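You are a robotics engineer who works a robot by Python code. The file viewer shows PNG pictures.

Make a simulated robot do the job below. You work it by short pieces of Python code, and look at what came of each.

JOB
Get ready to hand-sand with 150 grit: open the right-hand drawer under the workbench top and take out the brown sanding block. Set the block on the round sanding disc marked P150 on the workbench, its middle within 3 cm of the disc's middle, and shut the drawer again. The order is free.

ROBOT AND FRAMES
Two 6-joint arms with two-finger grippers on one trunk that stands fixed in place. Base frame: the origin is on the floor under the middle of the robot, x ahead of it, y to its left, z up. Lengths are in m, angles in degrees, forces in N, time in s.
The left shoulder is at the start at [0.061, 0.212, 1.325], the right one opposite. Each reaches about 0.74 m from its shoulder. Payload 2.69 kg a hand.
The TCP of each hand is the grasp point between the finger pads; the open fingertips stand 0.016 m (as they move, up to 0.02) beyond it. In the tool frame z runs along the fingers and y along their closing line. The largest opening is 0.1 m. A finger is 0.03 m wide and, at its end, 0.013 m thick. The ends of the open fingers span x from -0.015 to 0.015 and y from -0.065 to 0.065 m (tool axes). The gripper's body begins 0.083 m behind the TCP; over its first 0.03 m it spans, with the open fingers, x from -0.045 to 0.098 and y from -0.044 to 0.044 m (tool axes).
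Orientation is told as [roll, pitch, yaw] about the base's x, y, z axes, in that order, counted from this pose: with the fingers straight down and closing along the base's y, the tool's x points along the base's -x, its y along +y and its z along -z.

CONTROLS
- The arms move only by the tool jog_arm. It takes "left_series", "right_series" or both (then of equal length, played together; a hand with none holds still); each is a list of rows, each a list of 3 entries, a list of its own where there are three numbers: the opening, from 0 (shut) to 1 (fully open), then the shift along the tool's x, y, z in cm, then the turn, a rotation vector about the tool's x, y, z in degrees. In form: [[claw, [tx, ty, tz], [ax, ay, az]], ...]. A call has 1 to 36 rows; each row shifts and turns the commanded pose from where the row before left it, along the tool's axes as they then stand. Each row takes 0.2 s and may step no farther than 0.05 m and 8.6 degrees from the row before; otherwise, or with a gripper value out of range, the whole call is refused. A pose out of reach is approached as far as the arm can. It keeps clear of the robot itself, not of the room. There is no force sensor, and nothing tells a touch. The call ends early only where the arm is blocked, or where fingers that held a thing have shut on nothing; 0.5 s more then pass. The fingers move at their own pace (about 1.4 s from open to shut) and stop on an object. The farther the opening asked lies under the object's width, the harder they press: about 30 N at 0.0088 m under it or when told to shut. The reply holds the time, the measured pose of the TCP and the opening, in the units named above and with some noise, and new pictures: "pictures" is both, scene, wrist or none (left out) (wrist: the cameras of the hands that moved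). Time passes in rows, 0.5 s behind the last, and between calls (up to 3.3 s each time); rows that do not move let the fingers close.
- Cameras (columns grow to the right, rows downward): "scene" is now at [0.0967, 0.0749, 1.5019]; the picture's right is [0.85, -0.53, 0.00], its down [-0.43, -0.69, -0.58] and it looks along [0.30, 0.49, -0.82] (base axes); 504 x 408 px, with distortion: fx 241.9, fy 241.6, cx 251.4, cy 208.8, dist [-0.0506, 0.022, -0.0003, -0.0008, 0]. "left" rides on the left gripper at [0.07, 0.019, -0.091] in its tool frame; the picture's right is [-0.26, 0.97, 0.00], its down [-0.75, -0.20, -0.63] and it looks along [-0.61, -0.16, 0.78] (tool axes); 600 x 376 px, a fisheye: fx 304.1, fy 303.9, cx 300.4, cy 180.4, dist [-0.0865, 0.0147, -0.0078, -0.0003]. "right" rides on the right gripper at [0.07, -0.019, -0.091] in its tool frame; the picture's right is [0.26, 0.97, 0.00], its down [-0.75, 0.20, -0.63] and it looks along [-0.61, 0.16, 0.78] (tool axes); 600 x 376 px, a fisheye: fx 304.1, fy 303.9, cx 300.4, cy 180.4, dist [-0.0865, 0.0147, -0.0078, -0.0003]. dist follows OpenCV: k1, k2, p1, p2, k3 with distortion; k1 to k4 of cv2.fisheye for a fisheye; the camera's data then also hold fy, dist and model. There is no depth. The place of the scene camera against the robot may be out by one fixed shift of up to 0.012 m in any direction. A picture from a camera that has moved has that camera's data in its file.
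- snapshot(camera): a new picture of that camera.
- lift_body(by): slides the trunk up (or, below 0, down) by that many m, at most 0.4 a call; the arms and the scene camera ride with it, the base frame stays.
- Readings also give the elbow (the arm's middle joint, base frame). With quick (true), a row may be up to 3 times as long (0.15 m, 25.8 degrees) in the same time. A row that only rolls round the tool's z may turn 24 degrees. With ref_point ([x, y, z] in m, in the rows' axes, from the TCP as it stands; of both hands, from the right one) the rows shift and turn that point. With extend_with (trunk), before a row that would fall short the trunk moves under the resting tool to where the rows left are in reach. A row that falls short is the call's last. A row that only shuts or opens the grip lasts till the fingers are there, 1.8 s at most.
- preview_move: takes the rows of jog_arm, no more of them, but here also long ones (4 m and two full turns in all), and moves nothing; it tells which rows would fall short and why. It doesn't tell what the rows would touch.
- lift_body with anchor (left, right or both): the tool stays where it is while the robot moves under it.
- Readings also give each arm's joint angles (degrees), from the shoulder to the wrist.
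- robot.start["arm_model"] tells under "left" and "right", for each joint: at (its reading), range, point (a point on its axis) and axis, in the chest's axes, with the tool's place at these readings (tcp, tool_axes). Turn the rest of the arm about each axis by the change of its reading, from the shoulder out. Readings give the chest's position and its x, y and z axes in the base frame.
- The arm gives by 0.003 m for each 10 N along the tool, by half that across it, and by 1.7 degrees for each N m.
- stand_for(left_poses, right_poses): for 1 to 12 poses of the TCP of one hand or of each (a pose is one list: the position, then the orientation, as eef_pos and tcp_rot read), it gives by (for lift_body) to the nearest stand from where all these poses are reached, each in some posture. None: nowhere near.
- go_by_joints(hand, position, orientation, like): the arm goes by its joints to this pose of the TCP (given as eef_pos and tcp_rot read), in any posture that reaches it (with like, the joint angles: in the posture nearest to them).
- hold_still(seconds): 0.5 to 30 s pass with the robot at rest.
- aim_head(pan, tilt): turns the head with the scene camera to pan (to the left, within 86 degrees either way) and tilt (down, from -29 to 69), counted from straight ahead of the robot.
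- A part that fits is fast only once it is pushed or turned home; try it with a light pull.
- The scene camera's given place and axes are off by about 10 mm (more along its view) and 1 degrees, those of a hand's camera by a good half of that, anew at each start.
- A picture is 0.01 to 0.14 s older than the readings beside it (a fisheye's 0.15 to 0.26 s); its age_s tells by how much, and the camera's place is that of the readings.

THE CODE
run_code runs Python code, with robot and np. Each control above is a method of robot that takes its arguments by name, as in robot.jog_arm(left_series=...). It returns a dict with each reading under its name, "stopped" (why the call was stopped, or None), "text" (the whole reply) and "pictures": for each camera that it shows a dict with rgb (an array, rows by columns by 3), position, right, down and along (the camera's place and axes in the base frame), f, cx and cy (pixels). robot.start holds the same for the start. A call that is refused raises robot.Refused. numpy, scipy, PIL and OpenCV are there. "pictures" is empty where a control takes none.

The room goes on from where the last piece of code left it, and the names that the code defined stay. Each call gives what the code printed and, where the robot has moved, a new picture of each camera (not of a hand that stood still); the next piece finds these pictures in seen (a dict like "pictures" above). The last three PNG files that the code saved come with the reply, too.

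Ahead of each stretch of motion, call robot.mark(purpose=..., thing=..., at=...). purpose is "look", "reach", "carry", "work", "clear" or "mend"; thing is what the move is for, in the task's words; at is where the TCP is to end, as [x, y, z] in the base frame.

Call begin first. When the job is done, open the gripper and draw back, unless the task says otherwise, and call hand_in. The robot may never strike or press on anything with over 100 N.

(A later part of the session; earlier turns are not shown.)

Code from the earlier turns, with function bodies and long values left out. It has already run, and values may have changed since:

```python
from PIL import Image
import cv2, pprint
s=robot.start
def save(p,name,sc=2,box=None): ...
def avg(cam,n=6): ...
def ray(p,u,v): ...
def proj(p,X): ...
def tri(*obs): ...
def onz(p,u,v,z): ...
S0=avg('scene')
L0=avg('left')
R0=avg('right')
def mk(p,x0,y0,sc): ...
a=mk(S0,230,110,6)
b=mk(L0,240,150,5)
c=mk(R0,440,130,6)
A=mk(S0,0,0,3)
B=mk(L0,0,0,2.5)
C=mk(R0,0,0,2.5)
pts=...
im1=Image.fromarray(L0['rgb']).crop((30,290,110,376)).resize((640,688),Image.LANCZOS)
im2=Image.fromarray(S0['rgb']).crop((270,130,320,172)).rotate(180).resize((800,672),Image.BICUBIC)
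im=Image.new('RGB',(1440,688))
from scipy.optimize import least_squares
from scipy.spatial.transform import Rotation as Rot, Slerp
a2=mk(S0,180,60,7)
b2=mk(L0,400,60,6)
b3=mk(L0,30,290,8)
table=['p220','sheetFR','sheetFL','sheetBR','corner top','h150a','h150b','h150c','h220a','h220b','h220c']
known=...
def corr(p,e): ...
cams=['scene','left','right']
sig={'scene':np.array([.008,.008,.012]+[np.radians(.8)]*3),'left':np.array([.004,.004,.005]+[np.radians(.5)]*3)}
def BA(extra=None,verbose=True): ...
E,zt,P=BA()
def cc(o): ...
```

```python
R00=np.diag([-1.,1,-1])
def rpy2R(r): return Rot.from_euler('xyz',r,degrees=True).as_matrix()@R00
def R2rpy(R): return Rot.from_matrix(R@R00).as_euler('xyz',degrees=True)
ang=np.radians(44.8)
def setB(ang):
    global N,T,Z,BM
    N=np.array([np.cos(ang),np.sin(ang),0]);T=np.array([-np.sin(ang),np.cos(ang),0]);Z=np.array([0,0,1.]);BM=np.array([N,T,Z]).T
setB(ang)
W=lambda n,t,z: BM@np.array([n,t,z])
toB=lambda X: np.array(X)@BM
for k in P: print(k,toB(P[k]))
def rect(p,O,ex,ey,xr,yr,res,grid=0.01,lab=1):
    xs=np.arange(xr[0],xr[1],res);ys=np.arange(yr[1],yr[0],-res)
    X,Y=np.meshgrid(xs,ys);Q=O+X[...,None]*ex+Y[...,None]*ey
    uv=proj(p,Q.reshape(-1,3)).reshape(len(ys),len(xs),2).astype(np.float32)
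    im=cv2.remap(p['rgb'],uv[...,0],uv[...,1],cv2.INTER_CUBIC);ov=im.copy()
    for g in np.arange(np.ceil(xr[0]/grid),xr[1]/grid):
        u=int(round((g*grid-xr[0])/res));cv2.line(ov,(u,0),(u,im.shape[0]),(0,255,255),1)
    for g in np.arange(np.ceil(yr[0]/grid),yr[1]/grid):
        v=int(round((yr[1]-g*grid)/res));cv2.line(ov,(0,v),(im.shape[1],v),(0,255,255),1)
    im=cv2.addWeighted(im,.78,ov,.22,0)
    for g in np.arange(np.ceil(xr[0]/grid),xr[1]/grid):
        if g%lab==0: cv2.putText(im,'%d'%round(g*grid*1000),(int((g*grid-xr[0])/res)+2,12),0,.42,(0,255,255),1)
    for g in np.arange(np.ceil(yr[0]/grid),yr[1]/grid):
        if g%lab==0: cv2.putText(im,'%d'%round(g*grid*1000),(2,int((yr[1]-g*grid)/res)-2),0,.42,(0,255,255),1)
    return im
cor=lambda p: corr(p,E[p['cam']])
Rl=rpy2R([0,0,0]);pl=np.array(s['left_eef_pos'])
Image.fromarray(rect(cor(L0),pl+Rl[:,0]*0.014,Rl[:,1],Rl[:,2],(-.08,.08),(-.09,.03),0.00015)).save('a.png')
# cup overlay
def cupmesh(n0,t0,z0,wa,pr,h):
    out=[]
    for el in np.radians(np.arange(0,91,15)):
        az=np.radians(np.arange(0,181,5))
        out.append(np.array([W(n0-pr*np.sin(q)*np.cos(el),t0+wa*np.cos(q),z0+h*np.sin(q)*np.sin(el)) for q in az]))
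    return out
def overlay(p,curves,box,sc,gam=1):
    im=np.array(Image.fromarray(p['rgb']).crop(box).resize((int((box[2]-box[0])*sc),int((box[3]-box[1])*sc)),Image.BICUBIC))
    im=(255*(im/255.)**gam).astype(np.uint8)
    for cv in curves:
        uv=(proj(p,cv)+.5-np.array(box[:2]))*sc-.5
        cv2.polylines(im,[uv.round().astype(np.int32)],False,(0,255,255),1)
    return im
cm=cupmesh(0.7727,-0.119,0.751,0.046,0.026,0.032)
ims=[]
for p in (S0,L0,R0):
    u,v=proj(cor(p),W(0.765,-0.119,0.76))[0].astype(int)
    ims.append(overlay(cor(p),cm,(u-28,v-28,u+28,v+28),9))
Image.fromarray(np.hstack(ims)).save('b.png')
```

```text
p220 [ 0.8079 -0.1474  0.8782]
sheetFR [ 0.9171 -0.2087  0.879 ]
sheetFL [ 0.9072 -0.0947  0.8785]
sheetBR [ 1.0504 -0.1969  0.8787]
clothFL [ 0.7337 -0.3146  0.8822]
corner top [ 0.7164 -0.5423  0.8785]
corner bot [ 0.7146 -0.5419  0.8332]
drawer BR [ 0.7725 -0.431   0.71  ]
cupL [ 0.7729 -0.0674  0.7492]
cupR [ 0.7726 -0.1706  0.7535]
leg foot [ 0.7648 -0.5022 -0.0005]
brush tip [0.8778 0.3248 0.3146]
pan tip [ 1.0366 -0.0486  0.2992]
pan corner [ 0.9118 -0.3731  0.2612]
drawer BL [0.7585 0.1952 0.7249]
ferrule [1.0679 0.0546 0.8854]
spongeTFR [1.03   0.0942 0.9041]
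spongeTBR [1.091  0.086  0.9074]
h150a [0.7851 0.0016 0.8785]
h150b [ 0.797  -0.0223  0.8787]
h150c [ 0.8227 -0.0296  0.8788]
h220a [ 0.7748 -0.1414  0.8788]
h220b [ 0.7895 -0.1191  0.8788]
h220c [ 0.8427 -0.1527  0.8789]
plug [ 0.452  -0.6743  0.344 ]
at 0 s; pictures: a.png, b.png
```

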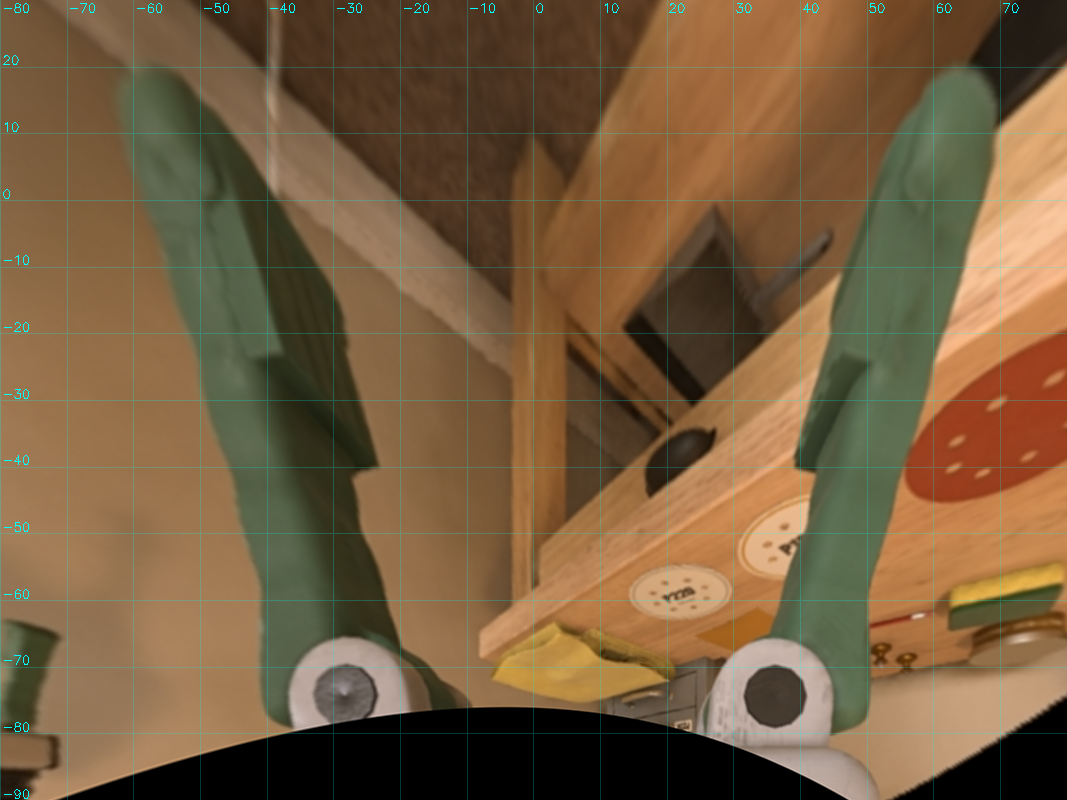

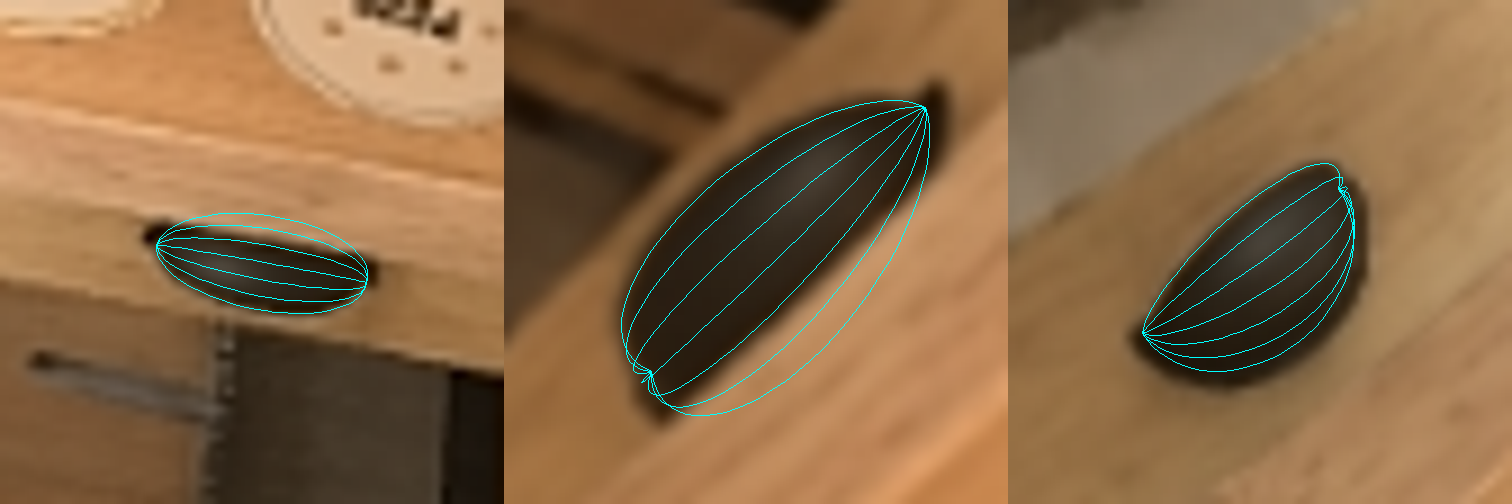

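```python
AM=s['arm_model']['left'];q0=np.array(AM['at']);rng=np.array(AM['range']);act=[0,1,3,4,5,6]
AX=np.array(AM['axis']);PT=np.array(AM['point'])
def fk(q,cz,full=False):
    R=np.eye(3);t=np.zeros(3);J=[];AXS=[]
    for i in range(7):
        J.append(R@PT[i]+t);AXS.append(R@AX[i])
        if i==2: continue
        Ri=cv2.Rodrigues(AX[i]/np.linalg.norm(AX[i])*np.radians(q[i]-q0[i]))[0]
        t=t+R@(PT[i]-Ri@PT[i]);R=R@Ri
    o=np.array([0,0,cz+0.001])
    p=R@np.array(AM['tcp'])+t+o;Rt=R@np.array(AM['tool_axes']).T
    return (p,Rt,np.array(J)+o,np.array(AXS)) if full else (p,Rt)
def ik(p,R,cz,q):
    q=np.array(q,float)
    for it in range(80):
        pp,RR,J,AXS=fk(q,cz,True)
        e=np.r_[p-pp,0.3*Rot.from_matrix(R@RR.T).as_rotvec()]
        if np.linalg.norm(e)<1e-4: break
        Jm=np.array([np.r_[np.cross(AXS[i],pp-J[i]),0.3*AXS[i]] for i in act]).T
        dq=np.degrees(Jm.T@np.linalg.solve(Jm@Jm.T+1e-5*np.eye(6),e))
        dq*=min(1,15/np.abs(dq).max())
        q[act]+=dq;q=np.clip(q,rng[:,0],rng[:,1])
    return q,np.linalg.norm(e)
def allik(p,R,cz,n=30):
    out=[];rs=np.random.RandomState(0)
    for i in range(n):
        q,e=ik(p,R,cz,rs.uniform(rng[:,0],rng[:,1]))
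        if e<1e-3 and not any(np.abs(q-o).max()<3 for o in out): out.append(q.round(0))
    return out
def tool(down,yaw=0,roll=0):
    # fingers point into the bench (yaw to the left), 'down' deg under level; roll 0: camera below, closing level
    d,y=np.radians([down,yaw]);h=N*np.cos(y)+T*np.sin(y)
    z=h*np.cos(d)-Z*np.sin(d);yy=np.cross(Z,h);R=np.array([np.cross(yy,z),yy,z]).T
    return R@Rot.from_euler('z',roll,degrees=True).as_matrix()
for dn in (-20,-35):
  for roll in (90,-90):
    print('down',dn,'roll',roll,'cam side',toB(tool(dn,0,roll)[:,0]))
    for cz in (0.93,0.85):
        for n in (0.748,0.5):
            print(' ',cz,n,[list(q[act]) for q in np.array(allik(W(n,-0.119,0.755),tool(dn,0,roll),cz)).astype(int).astype(object)])
print('base corner',[onz(*cc(B(320,120)),z) for z in (0.1,0.2,0.3)])
print(toB(s['left_eef_pos']),toB(s['left_elbow']),toB(s['right_eef_pos']))
```

```text
down -20 roll 90 cam side [ 0.  1. -0.]
  0.93 0.748 [[29, 22, 48, -108, -49, 37]]
  0.93 0.5 [[-7, -13, 99, -130, -43, 18]]
  0.85 0.748 [[30, 24, 64, -91, -45, 14], [28, 28, 93, 118, 51, 159]]
  0.85 0.5 [[-2, -19, 112, -117, -35, -5]]
down -20 roll -90 cam side [-0. -1. -0.]
  0.93 0.748 [[26, 21, 79, 97, 47, -2], [29, 22, 48, -108, -49, -143]]
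  0.93 0.5 [[-7, -13, 99, -130, -43, -162]]
  0.85 0.748 [[28, 28, 93, 118, 51, -21], [30, 24, 64, -91, -45, -166]]
  0.85 0.5 []
down -35 roll 90 cam side [ 0.  1. -0.]
  0.93 0.748 [[40, 24, 16, -131, -69, 65], [35, 16, 50, 59, 57, -145]]
  0.93 0.5 [[-3, -4, 88, -142, -57, 34]]
  0.85 0.748 [[33, 27, 48, -118, -54, 43], [30, 22, 78, 81, 47, -171]]
  0.85 0.5 [[-1, -7, 104, -134, -44, 18]]
down -35 roll -90 cam side [ 0. -1. -0.]
  0.93 0.748 [[35, 16, 50, 59, 57, 35], [40, 24, 16, -131, -69, -115]]
  0.93 0.5 [[-3, -4, 88, -142, -57, -146]]
  0.85 0.748 [[30, 22, 78, 81, 47, 9], [33, 27, 48, -118, -54, -137]]
  0.85 0.5 [[-1, -7, 104, -134, -44, -162]]
base corner [array([ 0.1987, -0.253 ,  0.1   ]), array([ 0.1987, -0.1865,  0.2   ]), array([ 0.1987, -0.12  ,  0.3   ])]
[0.4832 0.1032 1.0402] [0.3925 0.3174 1.3314] [ 0.2497 -0.547   0.9847]
at 0 s; pictures: none, as the robot has not moved
```

```python
def interp(p0,R0_,p1,R1,k):
    sl=Slerp([0,1],Rot.from_matrix([R0_,R1]))
    return [(p0+(p1-p0)*u,sl(u).as_matrix()) for u in np.linspace(0,1,k+1)[1:]]
def sim(path,cz,q,every=3):
    mx=0
    for i,(p,R) in enumerate(path):
        q2,e=ik(p,R,cz,q);d=np.abs(q2-q).max();mx=max(mx,d);q=q2
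        if every and (i%every==0 or i==len(path)-1 or e>1e-3):
            J=fk(q,cz,True)[2]
            print(i,toB(p).round(3),q[act].round(0),'err %.4f step %.0f'%(e,d),'elbow',toB(J[3]).round(2),'wrist',toB(J[5]).round(2))
    return q
for roll in (90,-90):
    print('roll',roll)
    Rg=tool(-28,0,roll);pg=W(0.745,-0.119,0.757);pre=pg-0.07*Rg[:,2]
    path=interp(pl-[0,0,.4],Rl,pre,Rg,24)+interp(pre,Rg,pg,Rg,3)+interp(pg,Rg,pg-0.3*N,Rg,12)
    sim(path,0.9224,q0)
```

```text
roll 90
0 [0.492 0.094 0.644] [-19.  80. 139.  66. -87.  42.] err 0.0000 step 17 elbow [0.38 0.32 0.87] wrist [0.47 0.09 0.85]
2 [0.508 0.075 0.651] [  -6.   55.  141.   46. -115.   32.] err 0.0048 step 13 elbow [0.37 0.27 0.76] wrist [0.46 0.06 0.85]
3 [0.517 0.066 0.654] [  -1.   43.  140.   31. -115.   21.] err 0.0698 step 15 elbow [0.36 0.23 0.71] wrist [0.45 0.04 0.85]
4 [0.525 0.057 0.658] [   4.   33.  138.   13. -115.    6.] err 0.0992 step 18 elbow [0.34 0.18 0.68] wrist [0.44 0.03 0.85]
5 [0.533 0.048 0.661] [   6.   25.  134.   -3. -115.   -7.] err 0.0814 step 16 elbow [0.33 0.14 0.67] wrist [0.43 0.01 0.84]
6 [0.542 0.038 0.665] [   8.   19.  131.  -14. -115.  -15.] err 0.0445 step 11 elbow [0.31 0.12 0.66] wrist [0.43 0.   0.83]
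7 [0.55  0.029 0.668] [   8.   15.  128.  -23. -115.  -21.] err 0.0036 step 9 elbow [0.3  0.1  0.65] wrist [ 0.42 -0.01  0.83]
9 [0.567 0.011 0.675] [   9.    8.  122.  -36. -102.  -26.] err 0.0000 step 7 elbow [0.28 0.08 0.65] wrist [ 0.42 -0.03  0.81]
12 [ 0.592 -0.017  0.686] [  8.   3. 112. -51. -81. -24.] err 0.0000 step 7 elbow [0.25 0.06 0.64] wrist [ 0.41 -0.06  0.77]
15 [ 0.617 -0.045  0.696] [  8.   3.  99. -67. -64. -12.] err 0.0000 step 5 elbow [0.26 0.06 0.64] wrist [ 0.42 -0.09  0.73]
18 [ 0.642 -0.073  0.707] [ 10.   7.  84. -85. -55.   7.] err 0.0000 step 7 elbow [0.28 0.07 0.65] wrist [ 0.44 -0.1   0.69]
21 [ 0.667 -0.1    0.717] [  16.   13.   67. -106.  -54.   29.] err 0.0000 step 7 elbow [0.32 0.07 0.66] wrist [ 0.47 -0.11  0.65]
24 [ 0.704 -0.119  0.735] [  25.   19.   49. -119.  -57.   44.] err 0.0000 step 3 elbow [0.36 0.05 0.69] wrist [ 0.52 -0.12  0.64]
27 [ 0.72  -0.119  0.757] [  27.   21.   50. -117.  -55.   42.] err 0.0000 step 10 elbow [0.38 0.05 0.7 ] wrist [ 0.54 -0.12  0.66]
30 [ 0.645 -0.119  0.757] [  15.   13.   71. -116.  -54.   29.] err 0.0000 step 6 elbow [0.32 0.07 0.66] wrist [ 0.46 -0.12  0.66]
33 [ 0.57  -0.119  0.757] [   5.    3.   85. -123.  -52.   24.] err 0.0000 step 4 elbow [0.25 0.07 0.64] wrist [ 0.39 -0.12  0.66]
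36 [ 0.495 -0.119  0.757] [  -6.  -10.   97. -137.  -48.   26.] err 0.0000 step 6 elbow [0.17 0.07 0.64] wrist [ 0.31 -0.12  0.66]
38 [ 0.445 -0.119  0.757] [ -15.  -20.  103. -153.  -46.   35.] err 0.0000 step 9 elbow [0.1  0.06 0.66] wrist [ 0.26 -0.12  0.66]
roll -90
0 [0.492 0.094 0.644] [-37. 106. 136.  72. -48.  50.] err 0.0125 step 22 elbow [0.4  0.3  0.99] wrist [0.48 0.11 0.85]
1 [0.5   0.085 0.647] [-35. 100. 137.  71. -48.  50.] err 0.0320 step 6 elbow [0.39 0.31 0.97] wrist [0.48 0.11 0.84]
2 [0.508 0.075 0.651] [-32.  95. 137.  70. -48.  49.] err 0.0469 step 5 elbow [0.39 0.32 0.95] wrist [0.48 0.11 0.84]
3 [0.517 0.066 0.654] [-50. 114. 136.  60. -18.  65.] err 0.0803 step 30 elbow [0.41 0.27 1.01] wrist [0.47 0.12 0.83]
4 [0.525 0.057 0.658] [-47. 107. 137.  57. -18.  64.] err 0.1115 step 6 elbow [0.4 0.3 1. ] wrist [0.47 0.12 0.83]
5 [0.533 0.048 0.661] [-51. 101. 129.  20. -18.  98.] err 0.0114 step 37 elbow [0.38 0.32 0.98] wrist [0.47 0.14 0.83]
6 [0.542 0.038 0.665] [-44.  90. 130.  24. -24.  90.] err 0.0001 step 11 elbow [0.36 0.34 0.93] wrist [0.47 0.15 0.82]
9 [0.567 0.011 0.675] [-30.  62. 129.  20. -32.  80.] err 0.0000 step 8 elbow [0.31 0.34 0.8 ] wrist [0.46 0.14 0.79]
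12 [ 0.592 -0.017  0.686] [-21.  41. 123.   4. -28.  84.] err 0.0000 step 7 elbow [0.28 0.29 0.71] wrist [0.45 0.12 0.75]
15 [ 0.617 -0.045  0.696] [-13.  32. 102. -58. -12. 145.] err 0.0001 step 46 elbow [0.28 0.24 0.68] wrist [0.45 0.07 0.7 ]
16 [ 0.625 -0.054  0.7  ] [-10.  33.  96. -85. -15. 172.] err 0.0215 step 27 elbow [0.29 0.23 0.68] wrist [0.45 0.05 0.69]
17 [ 0.633 -0.063  0.703] [ -7.  31.  92. -96. -19. 172.] err 0.0864 step 11 elbow [0.3  0.21 0.68] wrist [0.45 0.03 0.68]
18 [ 0.642 -0.073  0.707] [  -3.   28.   88. -104.  -24.  172.] err 0.1291 step 8 elbow [0.3  0.19 0.67] wrist [0.46 0.01 0.67]
19 [ 0.65  -0.082  0.71 ] [   1.   25.   83. -110.  -30.  172.] err 0.1618 step 6 elbow [0.31 0.17 0.66] wrist [ 0.46 -0.01  0.66]
20 [ 0.658 -0.091  0.714] [   5.   23.   77. -114.  -36.  172.] err 0.1892 step 6 elbow [0.32 0.14 0.66] wrist [ 0.47 -0.04  0.65]
21 [ 0.667 -0.1    0.717] [  10.   20.   70. -117.  -43.  172.] err 0.2142 step 7 elbow [0.32 0.11 0.66] wrist [ 0.48 -0.06  0.64]
22 [ 0.675 -0.11   0.721] [  15.   18.   62. -119.  -50.  172.] err 0.2389 step 8 elbow [0.34 0.09 0.67] wrist [ 0.49 -0.09  0.63]
23 [ 0.683 -0.119  0.724] [  22.   17.   53. -120.  -58.  172.] err 0.2655 step 10 elbow [0.35 0.06 0.68] wrist [ 0.5  -0.12  0.63]
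24 [ 0.704 -0.119  0.735] [  25.   19.   49. -119.  -57.  172.] err 0.2714 step 3 elbow [0.36 0.05 0.69] wrist [ 0.52 -0.12  0.64]
25 [ 0.724 -0.119  0.746] [  28.   21.   45. -119.  -56.  172.] err 0.2802 step 4 elbow [0.38 0.05 0.7 ] wrist [ 0.54 -0.12  0.65]
26 [ 0.745 -0.119  0.757] [  31.   23.   40. -119.  -55.  172.] err 0.2926 step 5 elbow [0.4  0.04 0.72] wrist [ 0.56 -0.12  0.66]
27 [ 0.72  -0.119  0.757] [  27.   21.   50. -117.  -55.  172.] err 0.2606 step 10 elbow [0.38 0.05 0.7 ] wrist [ 0.54 -0.12  0.66]
28 [ 0.695 -0.119  0.757] [  22.   19.   58. -116.  -54.  172.] err 0.2346 step 8 elbow [0.36 0.06 0.68] wrist [ 0.51 -0.12  0.66]
29 [ 0.67  -0.119  0.757] [  19.   16.   65. -115.  -54.  172.] err 0.2131 step 7 elbow [0.34 0.06 0.67] wrist [ 0.49 -0.12  0.66]
30 [ 0.645 -0.119  0.757] [  15.   13.   71. -116.  -54.  172.] err 0.1956 step 6 elbow [0.32 0.07 0.66] wrist [ 0.46 -0.12  0.66]
31 [ 0.62  -0.119  0.757] [  12.   10.   76. -118.  -53.  172.] err 0.1819 step 5 elbow [0.3  0.07 0.65] wrist [ 0.44 -0.12  0.66]
32 [ 0.595 -0.119  0.757] [   9.    7.   81. -120.  -53.  172.] err 0.1720 step 5 elbow [0.27 0.07 0.65] wrist [ 0.41 -0.12  0.66]
33 [ 0.57  -0.119  0.757] [   5.    3.   85. -123.  -52.  172.] err 0.1662 step 4 elbow [0.25 0.07 0.64] wrist [ 0.39 -0.12  0.66]
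34 [ 0.545 -0.119  0.757] [   2.   -1.   89. -127.  -51.  172.] err 0.1650 step 4 elbow [0.22 0.07 0.64] wrist [ 0.36 -0.12  0.66]
35 [ 0.52  -0.119  0.757] [  -2.   -5.   93. -131.  -50.  172.] err 0.1693 step 5 elbow [0.2  0.07 0.64] wrist [ 0.34 -0.12  0.66]
36 [ 0.495 -0.119  0.757] [  -6.  -10.   97. -137.  -48.  172.] err 0.1800 step 6 elbow [0.17 0.07 0.64] wrist [ 0.31 -0.12  0.66]
37 [ 0.47  -0.119  0.757] [ -10.  -15.  100. -144.  -47.  172.] err 0.1986 step 7 elbow [0.13 0.06 0.64] wrist [ 0.29 -0.12  0.66]
38 [ 0.445 -0.119  0.757] [ -15.  -20.  103. -153.  -46.  172.] err 0.2272 step 9 elbow [0.1  0.06 0.66] wrist [ 0.26 -0.12  0.66]
at 0 s; pictures: none, as the robot has not moved
```

```python
def pose6(p,R): return [float(x) for x in np.r_[p,R2rpy(R)]]
print(rpy2R(R2rpy(tool(-28,0,90)))-tool(-28,0,90))
for dn,yaw in [(0,0),(-15,0),(-25,0),(-35,0),(-25,-10)]:
    for ne in (0.745,0.55,0.5,0.45):
        r=robot.stand_for(left_poses=[pose6(W(n,-0.119,0.757),tool(dn,yaw,90)) for n in np.linspace(0.745,ne,4)])
        print(dn,yaw,ne,r['text'][:200])
for dn in (30,45,55,65):
    r=robot.stand_for(left_poses=[pose6(W(0.818,0.003,z),tool(dn,0,0)) for z in (0.9,0.95)])
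    print('disc',dn,r['text'][:200])
```

```text
[[ 0.  0.  0.]
 [ 0.  0.  0.]
 [ 0.  0. -0.]]
0 0 0.745 by: -0.5
0 0 0.55 by: -0.5
0 0 0.5 by: -0.7
0 0 0.45 by: -0.8
-15 0 0.745 by: -0.6
-15 0 0.55 by: -0.5
-15 0 0.5 by: -0.8
-15 0 0.45 by: -0.8
-25 0 0.745 by: -0.6
-25 0 0.55 by: -0.6
-25 0 0.5 by: -0.8
-25 0 0.45 by: -0.8
-35 0 0.745 by: -0.7
-35 0 0.55 by: -0.6
-35 0 0.5 by: -0.7
-35 0 0.45 by: None
-25 -10 0.745 by: -0.6
-25 -10 0.55 by: -0.6
-25 -10 0.5 by: -0.5
-25 -10 0.45 by: -0.8
disc 30 by: -0.3
disc 45 by: -0.2
disc 55 by: None
disc 65 by: None
at 0 s; pictures: scene
```

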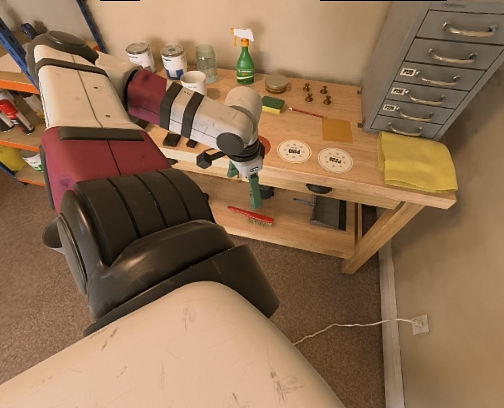

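```python
def torows(p,R,path,claws):
    rows=[]
    if np.isscalar(claws): claws=[claws]*len(path)
    for (p1,R1),cl in zip(path,claws):
        rows.append([float(cl),[float(x) for x in R.T@(p1-p)*100],[float(x) for x in np.degrees(Rot.from_matrix(R.T@R1).as_rotvec())]])
        p,R=p1,R1
    return rows
def orth(R): return Rot.from_matrix(R).as_matrix()
for dn,roll,qg in [(-25,90,[22,17,0,53,-120,-58,40]),(-25,-90,[26,21,0,79,97,47,-2])]:
  for h in (0.4,0.5,0.6):
    cz=1.3224-h
    Rg=tool(dn,0,roll);pg=W(0.745,-0.119,0.757);pre=pg-0.07*Rg[:,2]
    qp,e=ik(pre,Rg,cz,qg)
    path=[fk(q0+(qp-q0)*u,cz) for u in np.linspace(0,1,13)[1:]]
    path=[(p,orth(R)) for p,R in path]
    if h==0.4:
        for p,R in path: print(toB(p).round(3),toB(R[:,2]).round(2))
    path+=interp(pre,Rg,pg,Rg,1)+interp(pg,Rg,pg-0.32*N,Rg,16)
    r=robot.preview_move(left_series=torows(pl-[0,0,h],Rl,path,1))
    print(dn,roll,h,qp.round(0),r['text'])
print(r.keys())
```

```text
[0.562 0.094 0.654] [ 0.27 -0.08 -0.96]
[0.629 0.096 0.677] [ 0.52 -0.1  -0.85]
[0.681 0.108 0.703] [ 0.71 -0.06 -0.7 ]
[0.717 0.124 0.726] [ 0.84  0.01 -0.54]
[0.738 0.137 0.743] [ 0.92  0.1  -0.37]
[0.748 0.143 0.755] [ 0.96  0.19 -0.21]
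[0.75  0.136 0.76 ] [ 0.96  0.26 -0.07]
[0.746 0.115 0.76 ] [0.95 0.3  0.06]
[0.738 0.078 0.756] [0.94 0.29 0.18]
[0.726 0.025 0.749] [0.93 0.24 0.28]
[ 0.708 -0.041  0.739] [0.92 0.14 0.36]
[ 0.682 -0.119  0.727] [ 0.91 -0.    0.42]
-25 90 0.4 [  20.   16.    0.   58. -116.  -55.   37.] left hand would fall short: row 26, 27, 28, 29 (row 26: the arm would meet the robot's body; short by 0.012 m and 0.0 degrees; the last pose is in reach with the trunk moved by -0.45 m; with extend_with the robot looks for a place from which the rows are in reach)
-25 90 0.5 [ 22.  18.   0.  78. -98. -48.  11.] left hand would fall short: row 25, 26, 27, 28, 29 (row 25: the arm would meet the robot's body; short by 0.016 m and 0.0 degrees; the last pose is in reach with the trunk moved by -0.35 m; with extend_with the robot looks for a place from which the rows are in reach)
-25 90 0.6 [ 29.  20.   0.  90. -77. -48. -16.] left hand would fall short: row 24, 25, 26, 27, 28, 29 (row 24: the arm would meet the robot's body; short by 0.011 m and 0.0 degrees; the last pose is in reach with the trunk moved by -0.25 m; with extend_with the robot looks for a place from which the rows are in reach)
[0.501 0.053 0.638] [ 0.02 -0.27 -0.96]
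[0.523 0.006 0.647] [ 0.06 -0.52 -0.85]
[ 0.549 -0.035  0.665] [ 0.13 -0.72 -0.68]
[ 0.576 -0.067  0.689] [ 0.22 -0.86 -0.47]
[ 0.603 -0.089  0.715] [ 0.31 -0.92 -0.24]
[ 0.628 -0.101  0.739] [ 0.42 -0.91 -0.01]
[ 0.652 -0.107  0.757] [ 0.52 -0.83  0.18]
[ 0.671 -0.107  0.768] [ 0.62 -0.71  0.34]
[ 0.685 -0.105  0.769] [ 0.71 -0.54  0.45]
[ 0.692 -0.105  0.762] [ 0.79 -0.36  0.49]
[ 0.691 -0.109  0.747] [ 0.86 -0.17  0.48]
[ 0.682 -0.119  0.727] [ 0.91 -0.    0.42]
-25 -90 0.4 [17. 11.  0. 87. 80. 48.  4.] left hand would fall short: row 23, 24, 25, 26, 27, 28, 29 (row 23: the arm would meet the robot's body; short by 0.015 m and 0.0 degrees; the last pose is in reach with the trunk moved by -0.45 m; with extend_with the robot looks for a place from which the rows are in reach)
-25 -90 0.5 [ 19.  20.   0. 107. 108.  50. -24.] left hand would fall short: row 24, 25, 26, 27, 28, 29 (row 24: the arm would meet the robot's body; short by 0.007 m and 0.0 degrees; the last pose is in reach with the trunk moved by -0.35 m; with extend_with the robot looks for a place from which the rows are in reach)
-25 -90 0.6 [ 28.  31.   0. 116. 128.  61. -41.] left hand would fall short: row 8, 9, 10, 11, 12, 13, 14, 15, 16, 17, 18, 19, 20, 21, 22, 23, 24, 25, 26, 27, 28, 29 (row 8: the arm can't take that pose from this posture; short by 0.021 m and 7.0 degrees; the last pose is in reach with the trunk moved by -0.25 m; with extend_with the robot looks for a place from which the rows are in reach)
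dict_keys(['stopped', 'text', 'left hand would fall short', 'pictures'])
at 0 s; pictures: scene
```

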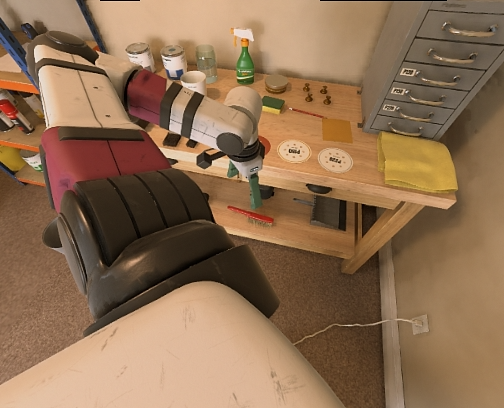

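```python
def optpath(qa,qb,cz,K=14,cons=None,wq=0.06,wr=0.12,mar=6,init=None):
    qa=np.array(qa,float);qb=np.array(qb,float)
    x0=np.array([(qa+(qb-qa)*u)[act] for u in np.linspace(0,1,K+1)[1:-1]]).ravel() if init is None else np.array(init)[:,act].ravel()
    cache={}
    def F(q):
        k=q.tobytes()
        if k not in cache: cache[k]=fk(q,cz,True)
        return cache[k]
    def Qs(x):
        Q=np.zeros((K+1,7));Q[0]=qa;Q[-1]=qb;Q[1:-1,act]=x.reshape(-1,6);return Q
    def f(x):
        Q=Qs(x);Fs=[F(q) for q in Q];p=np.array([a[0] for a in Fs]);R=np.array([a[1] for a in Fs])
        r=[np.diff(p,axis=0).ravel(),2*np.diff(p,2,axis=0).ravel(),wr*np.diff(R,axis=0).ravel()/1.414,wq*np.radians(np.diff(Q,axis=0)).ravel(),
           0.01*np.maximum(0,Q[1:-1,act]-(rng[act,1]-mar)).ravel(),0.01*np.maximum(0,(rng[act,0]+mar)-Q[1:-1,act]).ravel()]
        if cons: r+=[np.array(cons(a[0],a[1],a[2],(i+1)/K)) for i,a in enumerate(Fs[1:-1])]
        return np.concatenate(r)
    sol=least_squares(f,x0,max_nfev=60)
    return Qs(sol.x)
from scipy.interpolate import CubicSpline
def resample(dense,dp=0.03,dr=6.5,ease=True):
    ps=np.array([d[0] for d in dense]);Rs=Rot.from_matrix([d[1] for d in dense])
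    st=np.maximum(np.linalg.norm(np.diff(ps,axis=0),axis=1)/dp,np.degrees((Rs[:-1].inv()*Rs[1:]).magnitude())/dr)+1e-9
    S=np.r_[0,np.cumsum(st)];n=int(np.ceil(S[-1]))
    w=np.r_[.4,.75,np.ones(max(n-2,0)),.7,.3] if (ease and n>2) else np.ones(n)
    u=np.minimum(np.cumsum(w)/w.sum()*S[-1],S[-1]);sl=Slerp(S,Rs)
    return [(np.array([np.interp(v,S,ps[:,i]) for i in range(3)]),sl(v).as_matrix()) for v in u]
def q2dense(Q,cz):
    cs=CubicSpline(np.linspace(0,1,len(Q)),Q)
    return [(p,orth(R)) for p,R in (fk(q,cz) for q in cs(np.linspace(0,1,150)))]
for dn,yaw,h in [(-25,-10,0.4),(-20,-8,0.36),(-30,-5,0.4),(-25,-5,0.4)]:
    cz=1.3224-h
    Rg=tool(dn,yaw,90);pg=W(0.745,-0.119,0.757);pre=pg-0.08*Rg[:,2]
    qp,e=ik(pre,Rg,cz,[22,17,0,53,-120,-58,40])
    Q=optpath(q0,qp,cz,cons=lambda p,R,J,u:[5*max(0,toB(p)[0]-0.67)])
    path=resample(q2dense(Q,cz),0.06,14)
    k=len(path)
    full=path+interp(pre,Rg,pg,Rg,1)+interp(pg,Rg,pg-0.32*N,Rg,16)
    r=robot.preview_move(left_series=torows(pl-[0,0,h],Rl,full,1))
    print(dn,yaw,h,'grasp row',k+1,r['text'])
sim(path,cz,q0,1)
```

```text
-25 -10 0.4 grasp row 13 left hand would fall short: row 27, 28, 29 (row 27: the arm would meet the robot's body; short by 0.011 m and 0.0 degrees; the last pose is in reach with the trunk moved by -0.45 m; with extend_with the robot looks for a place from which the rows are in reach)
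-20 -8 0.36 grasp row 13 left hand would fall short: row 27, 28, 29 (row 27: the arm would meet the robot's body; short by 0.019 m and 0.0 degrees; the last pose is in reach with the trunk moved by -0.5 m; with extend_with the robot looks for a place from which the rows are in reach)
-30 -5 0.4 grasp row 13 left hand would fall short: row 27, 28, 29 (row 27: the arm would meet the robot's body; short by 0.008 m and 0.0 degrees; the last pose is in reach with the trunk moved by -0.45 m; with extend_with the robot looks for a place from which the rows are in reach)
-25 -5 0.4 grasp row 13 left hand would fall short: row 27, 28, 29 (row 27: the arm would meet the robot's body; short by 0.022 m and 0.0 degrees; the last pose is in reach with the trunk moved by -0.45 m; with extend_with the robot looks for a place from which the rows are in reach)
0 [0.496 0.096 0.641] [-25.  88. 138.  67. -73.  42.] err 0.0000 step 7 elbow [0.39 0.32 0.91] wrist [0.48 0.1  0.85]
1 [0.519 0.082 0.643] [-22.  78. 138.  54. -78.  37.] err 0.0000 step 13 elbow [0.37 0.33 0.87] wrist [0.47 0.1  0.84]
2 [0.545 0.065 0.647] [-19.  64. 138.  36. -83.  29.] err 0.0000 step 18 elbow [0.35 0.32 0.8 ] wrist [0.46 0.1  0.83]
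3 [0.569 0.048 0.654] [-15.  48. 136.  17. -83.  16.] err 0.0000 step 19 elbow [0.32 0.28 0.73] wrist [0.44 0.09 0.81]
4 [0.59  0.028 0.662] [-11.  32. 131.  -3. -78.   4.] err 0.0000 step 20 elbow [0.29 0.23 0.68] wrist [0.43 0.07 0.79]
5 [0.608 0.007 0.671] [ -6.  19. 122. -23. -68.  -4.] err 0.0000 step 20 elbow [0.26 0.17 0.65] wrist [0.43 0.03 0.76]
6 [ 0.624 -0.015  0.681] [ -2.  12. 111. -43. -57.  -2.] err 0.0000 step 20 elbow [0.26 0.13 0.64] wrist [ 0.43 -0.01  0.74]
7 [ 0.637 -0.039  0.692] [  2.  11.  98. -63. -49.   7.] err 0.0000 step 20 elbow [0.26 0.11 0.64] wrist [ 0.43 -0.04  0.71]
8 [ 0.65  -0.064  0.702] [  6.  12.  86. -83. -47.  19.] err 0.0000 step 20 elbow [0.28 0.1  0.65] wrist [ 0.45 -0.07  0.69]
9 [ 0.662 -0.089  0.713] [  10.   14.   75. -101.  -47.   30.] err 0.0000 step 18 elbow [0.31 0.09 0.65] wrist [ 0.46 -0.09  0.66]
10 [ 0.669 -0.105  0.72 ] [  14.   17.   67. -113.  -49.   38.] err 0.0000 step 12 elbow [0.32 0.09 0.66] wrist [ 0.48 -0.09  0.64]
11 [ 0.673 -0.113  0.723] [  16.   18.   63. -118.  -50.   41.] err 0.0000 step 5 elbow [0.33 0.08 0.67] wrist [ 0.49 -0.1   0.64]
at 0 s; pictures: scene
```

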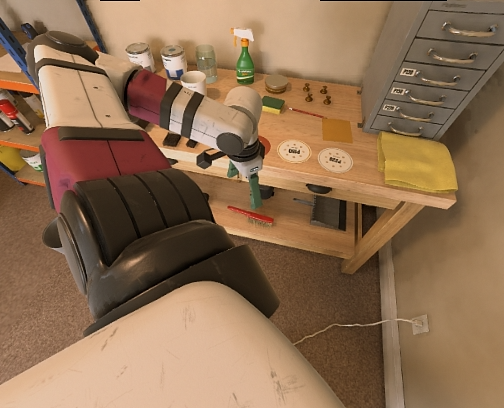

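```python
def show(r):
    global last
    last=r
    print('t',r['t'],'stopped',r['stopped'],'B',toB(r['left_eef_pos']),'rot',r['left_tcp_rot'],'gap',r['left_finger_gap'],'q',r['left_joint angles'],'chest',r['chest position'])
robot.mark(purpose='reach',thing='right-hand drawer',at=[float(x) for x in W(0.742,-0.119,0.757)])
r=robot.lift_body(by=-0.4);show(r);print(r['text'])
```

```text
t 5.4 stopped None B [0.4837 0.1027 0.641 ] rot [-0.1, 0.1, 0.0] gap 0.1 q [-26.8, 92.9, 0.0, 137.1, 73.6, -69.6, 42.6] chest [-0.0002, 0.0, 0.9238]
t: 5.4
left_eef_pos: [0.2709, 0.4137, 0.641]
left_tcp_rot: [-0.1, 0.1, 0.0]
left_finger_gap: 0.1
left_joint angles: [-26.8, 92.9, 0.0, 137.1, 73.6, -69.6, 42.6]
left_elbow: [0.0521, 0.4997, 0.9339]
right_eef_pos: [0.562, -0.2115, 0.5861]
right_tcp_rot: [0.0, 0.0, 0.0]
right_finger_gap: 0.0999
right_joint angles: [50.6, 5.1, 0.0, 55.3, 9.6, -103.5, 11.7]
right_elbow: [0.3208, -0.1999, 0.7603]
trunk travel left (down, up): [-0.481, 0.459]
chest position: [-0.0002, 0.0, 0.9238]
chest axes: [[1.0, 0.0, -0.0002], [0.0, 1.0, -0.0003], [0.0002, 0.0003, 1.0]]
head pan, tilt: [58.1, 54.8]
at 5 s; pictures: scene, right, left
```

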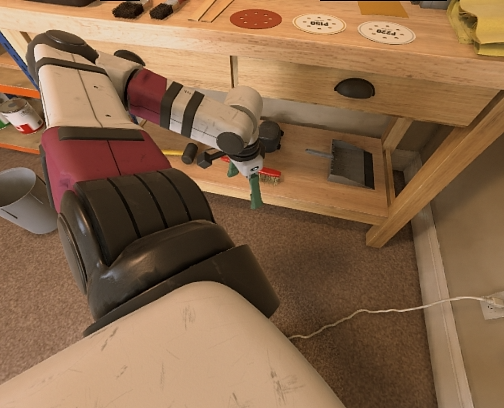

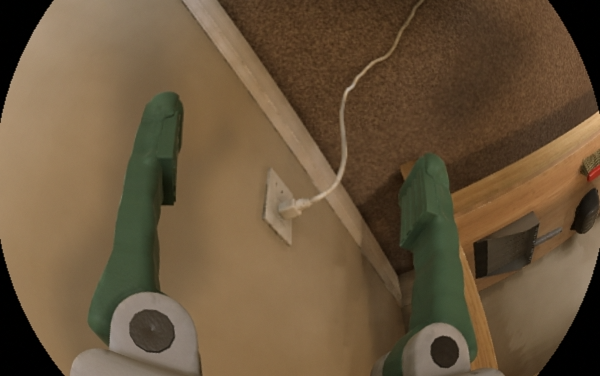

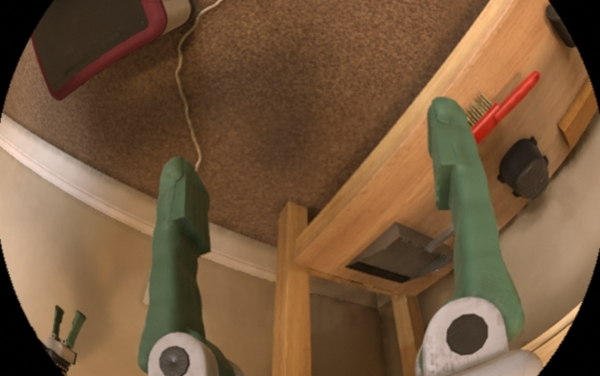

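```python
def avg2(cam,n=5):
    p=avg(cam,n);p['cam']=cam;return p
S1=avg2('scene');L1=avg2('left');R1=avg2('right')
save(S1,'a.png',6,(220,0,490,140))
save(S1,'b.png',5,(220,120,504,340))
save(L1,'c.png',4,(260,40,600,376))
```

```text
at 5 s; pictures: a.png, b.png, c.png
```

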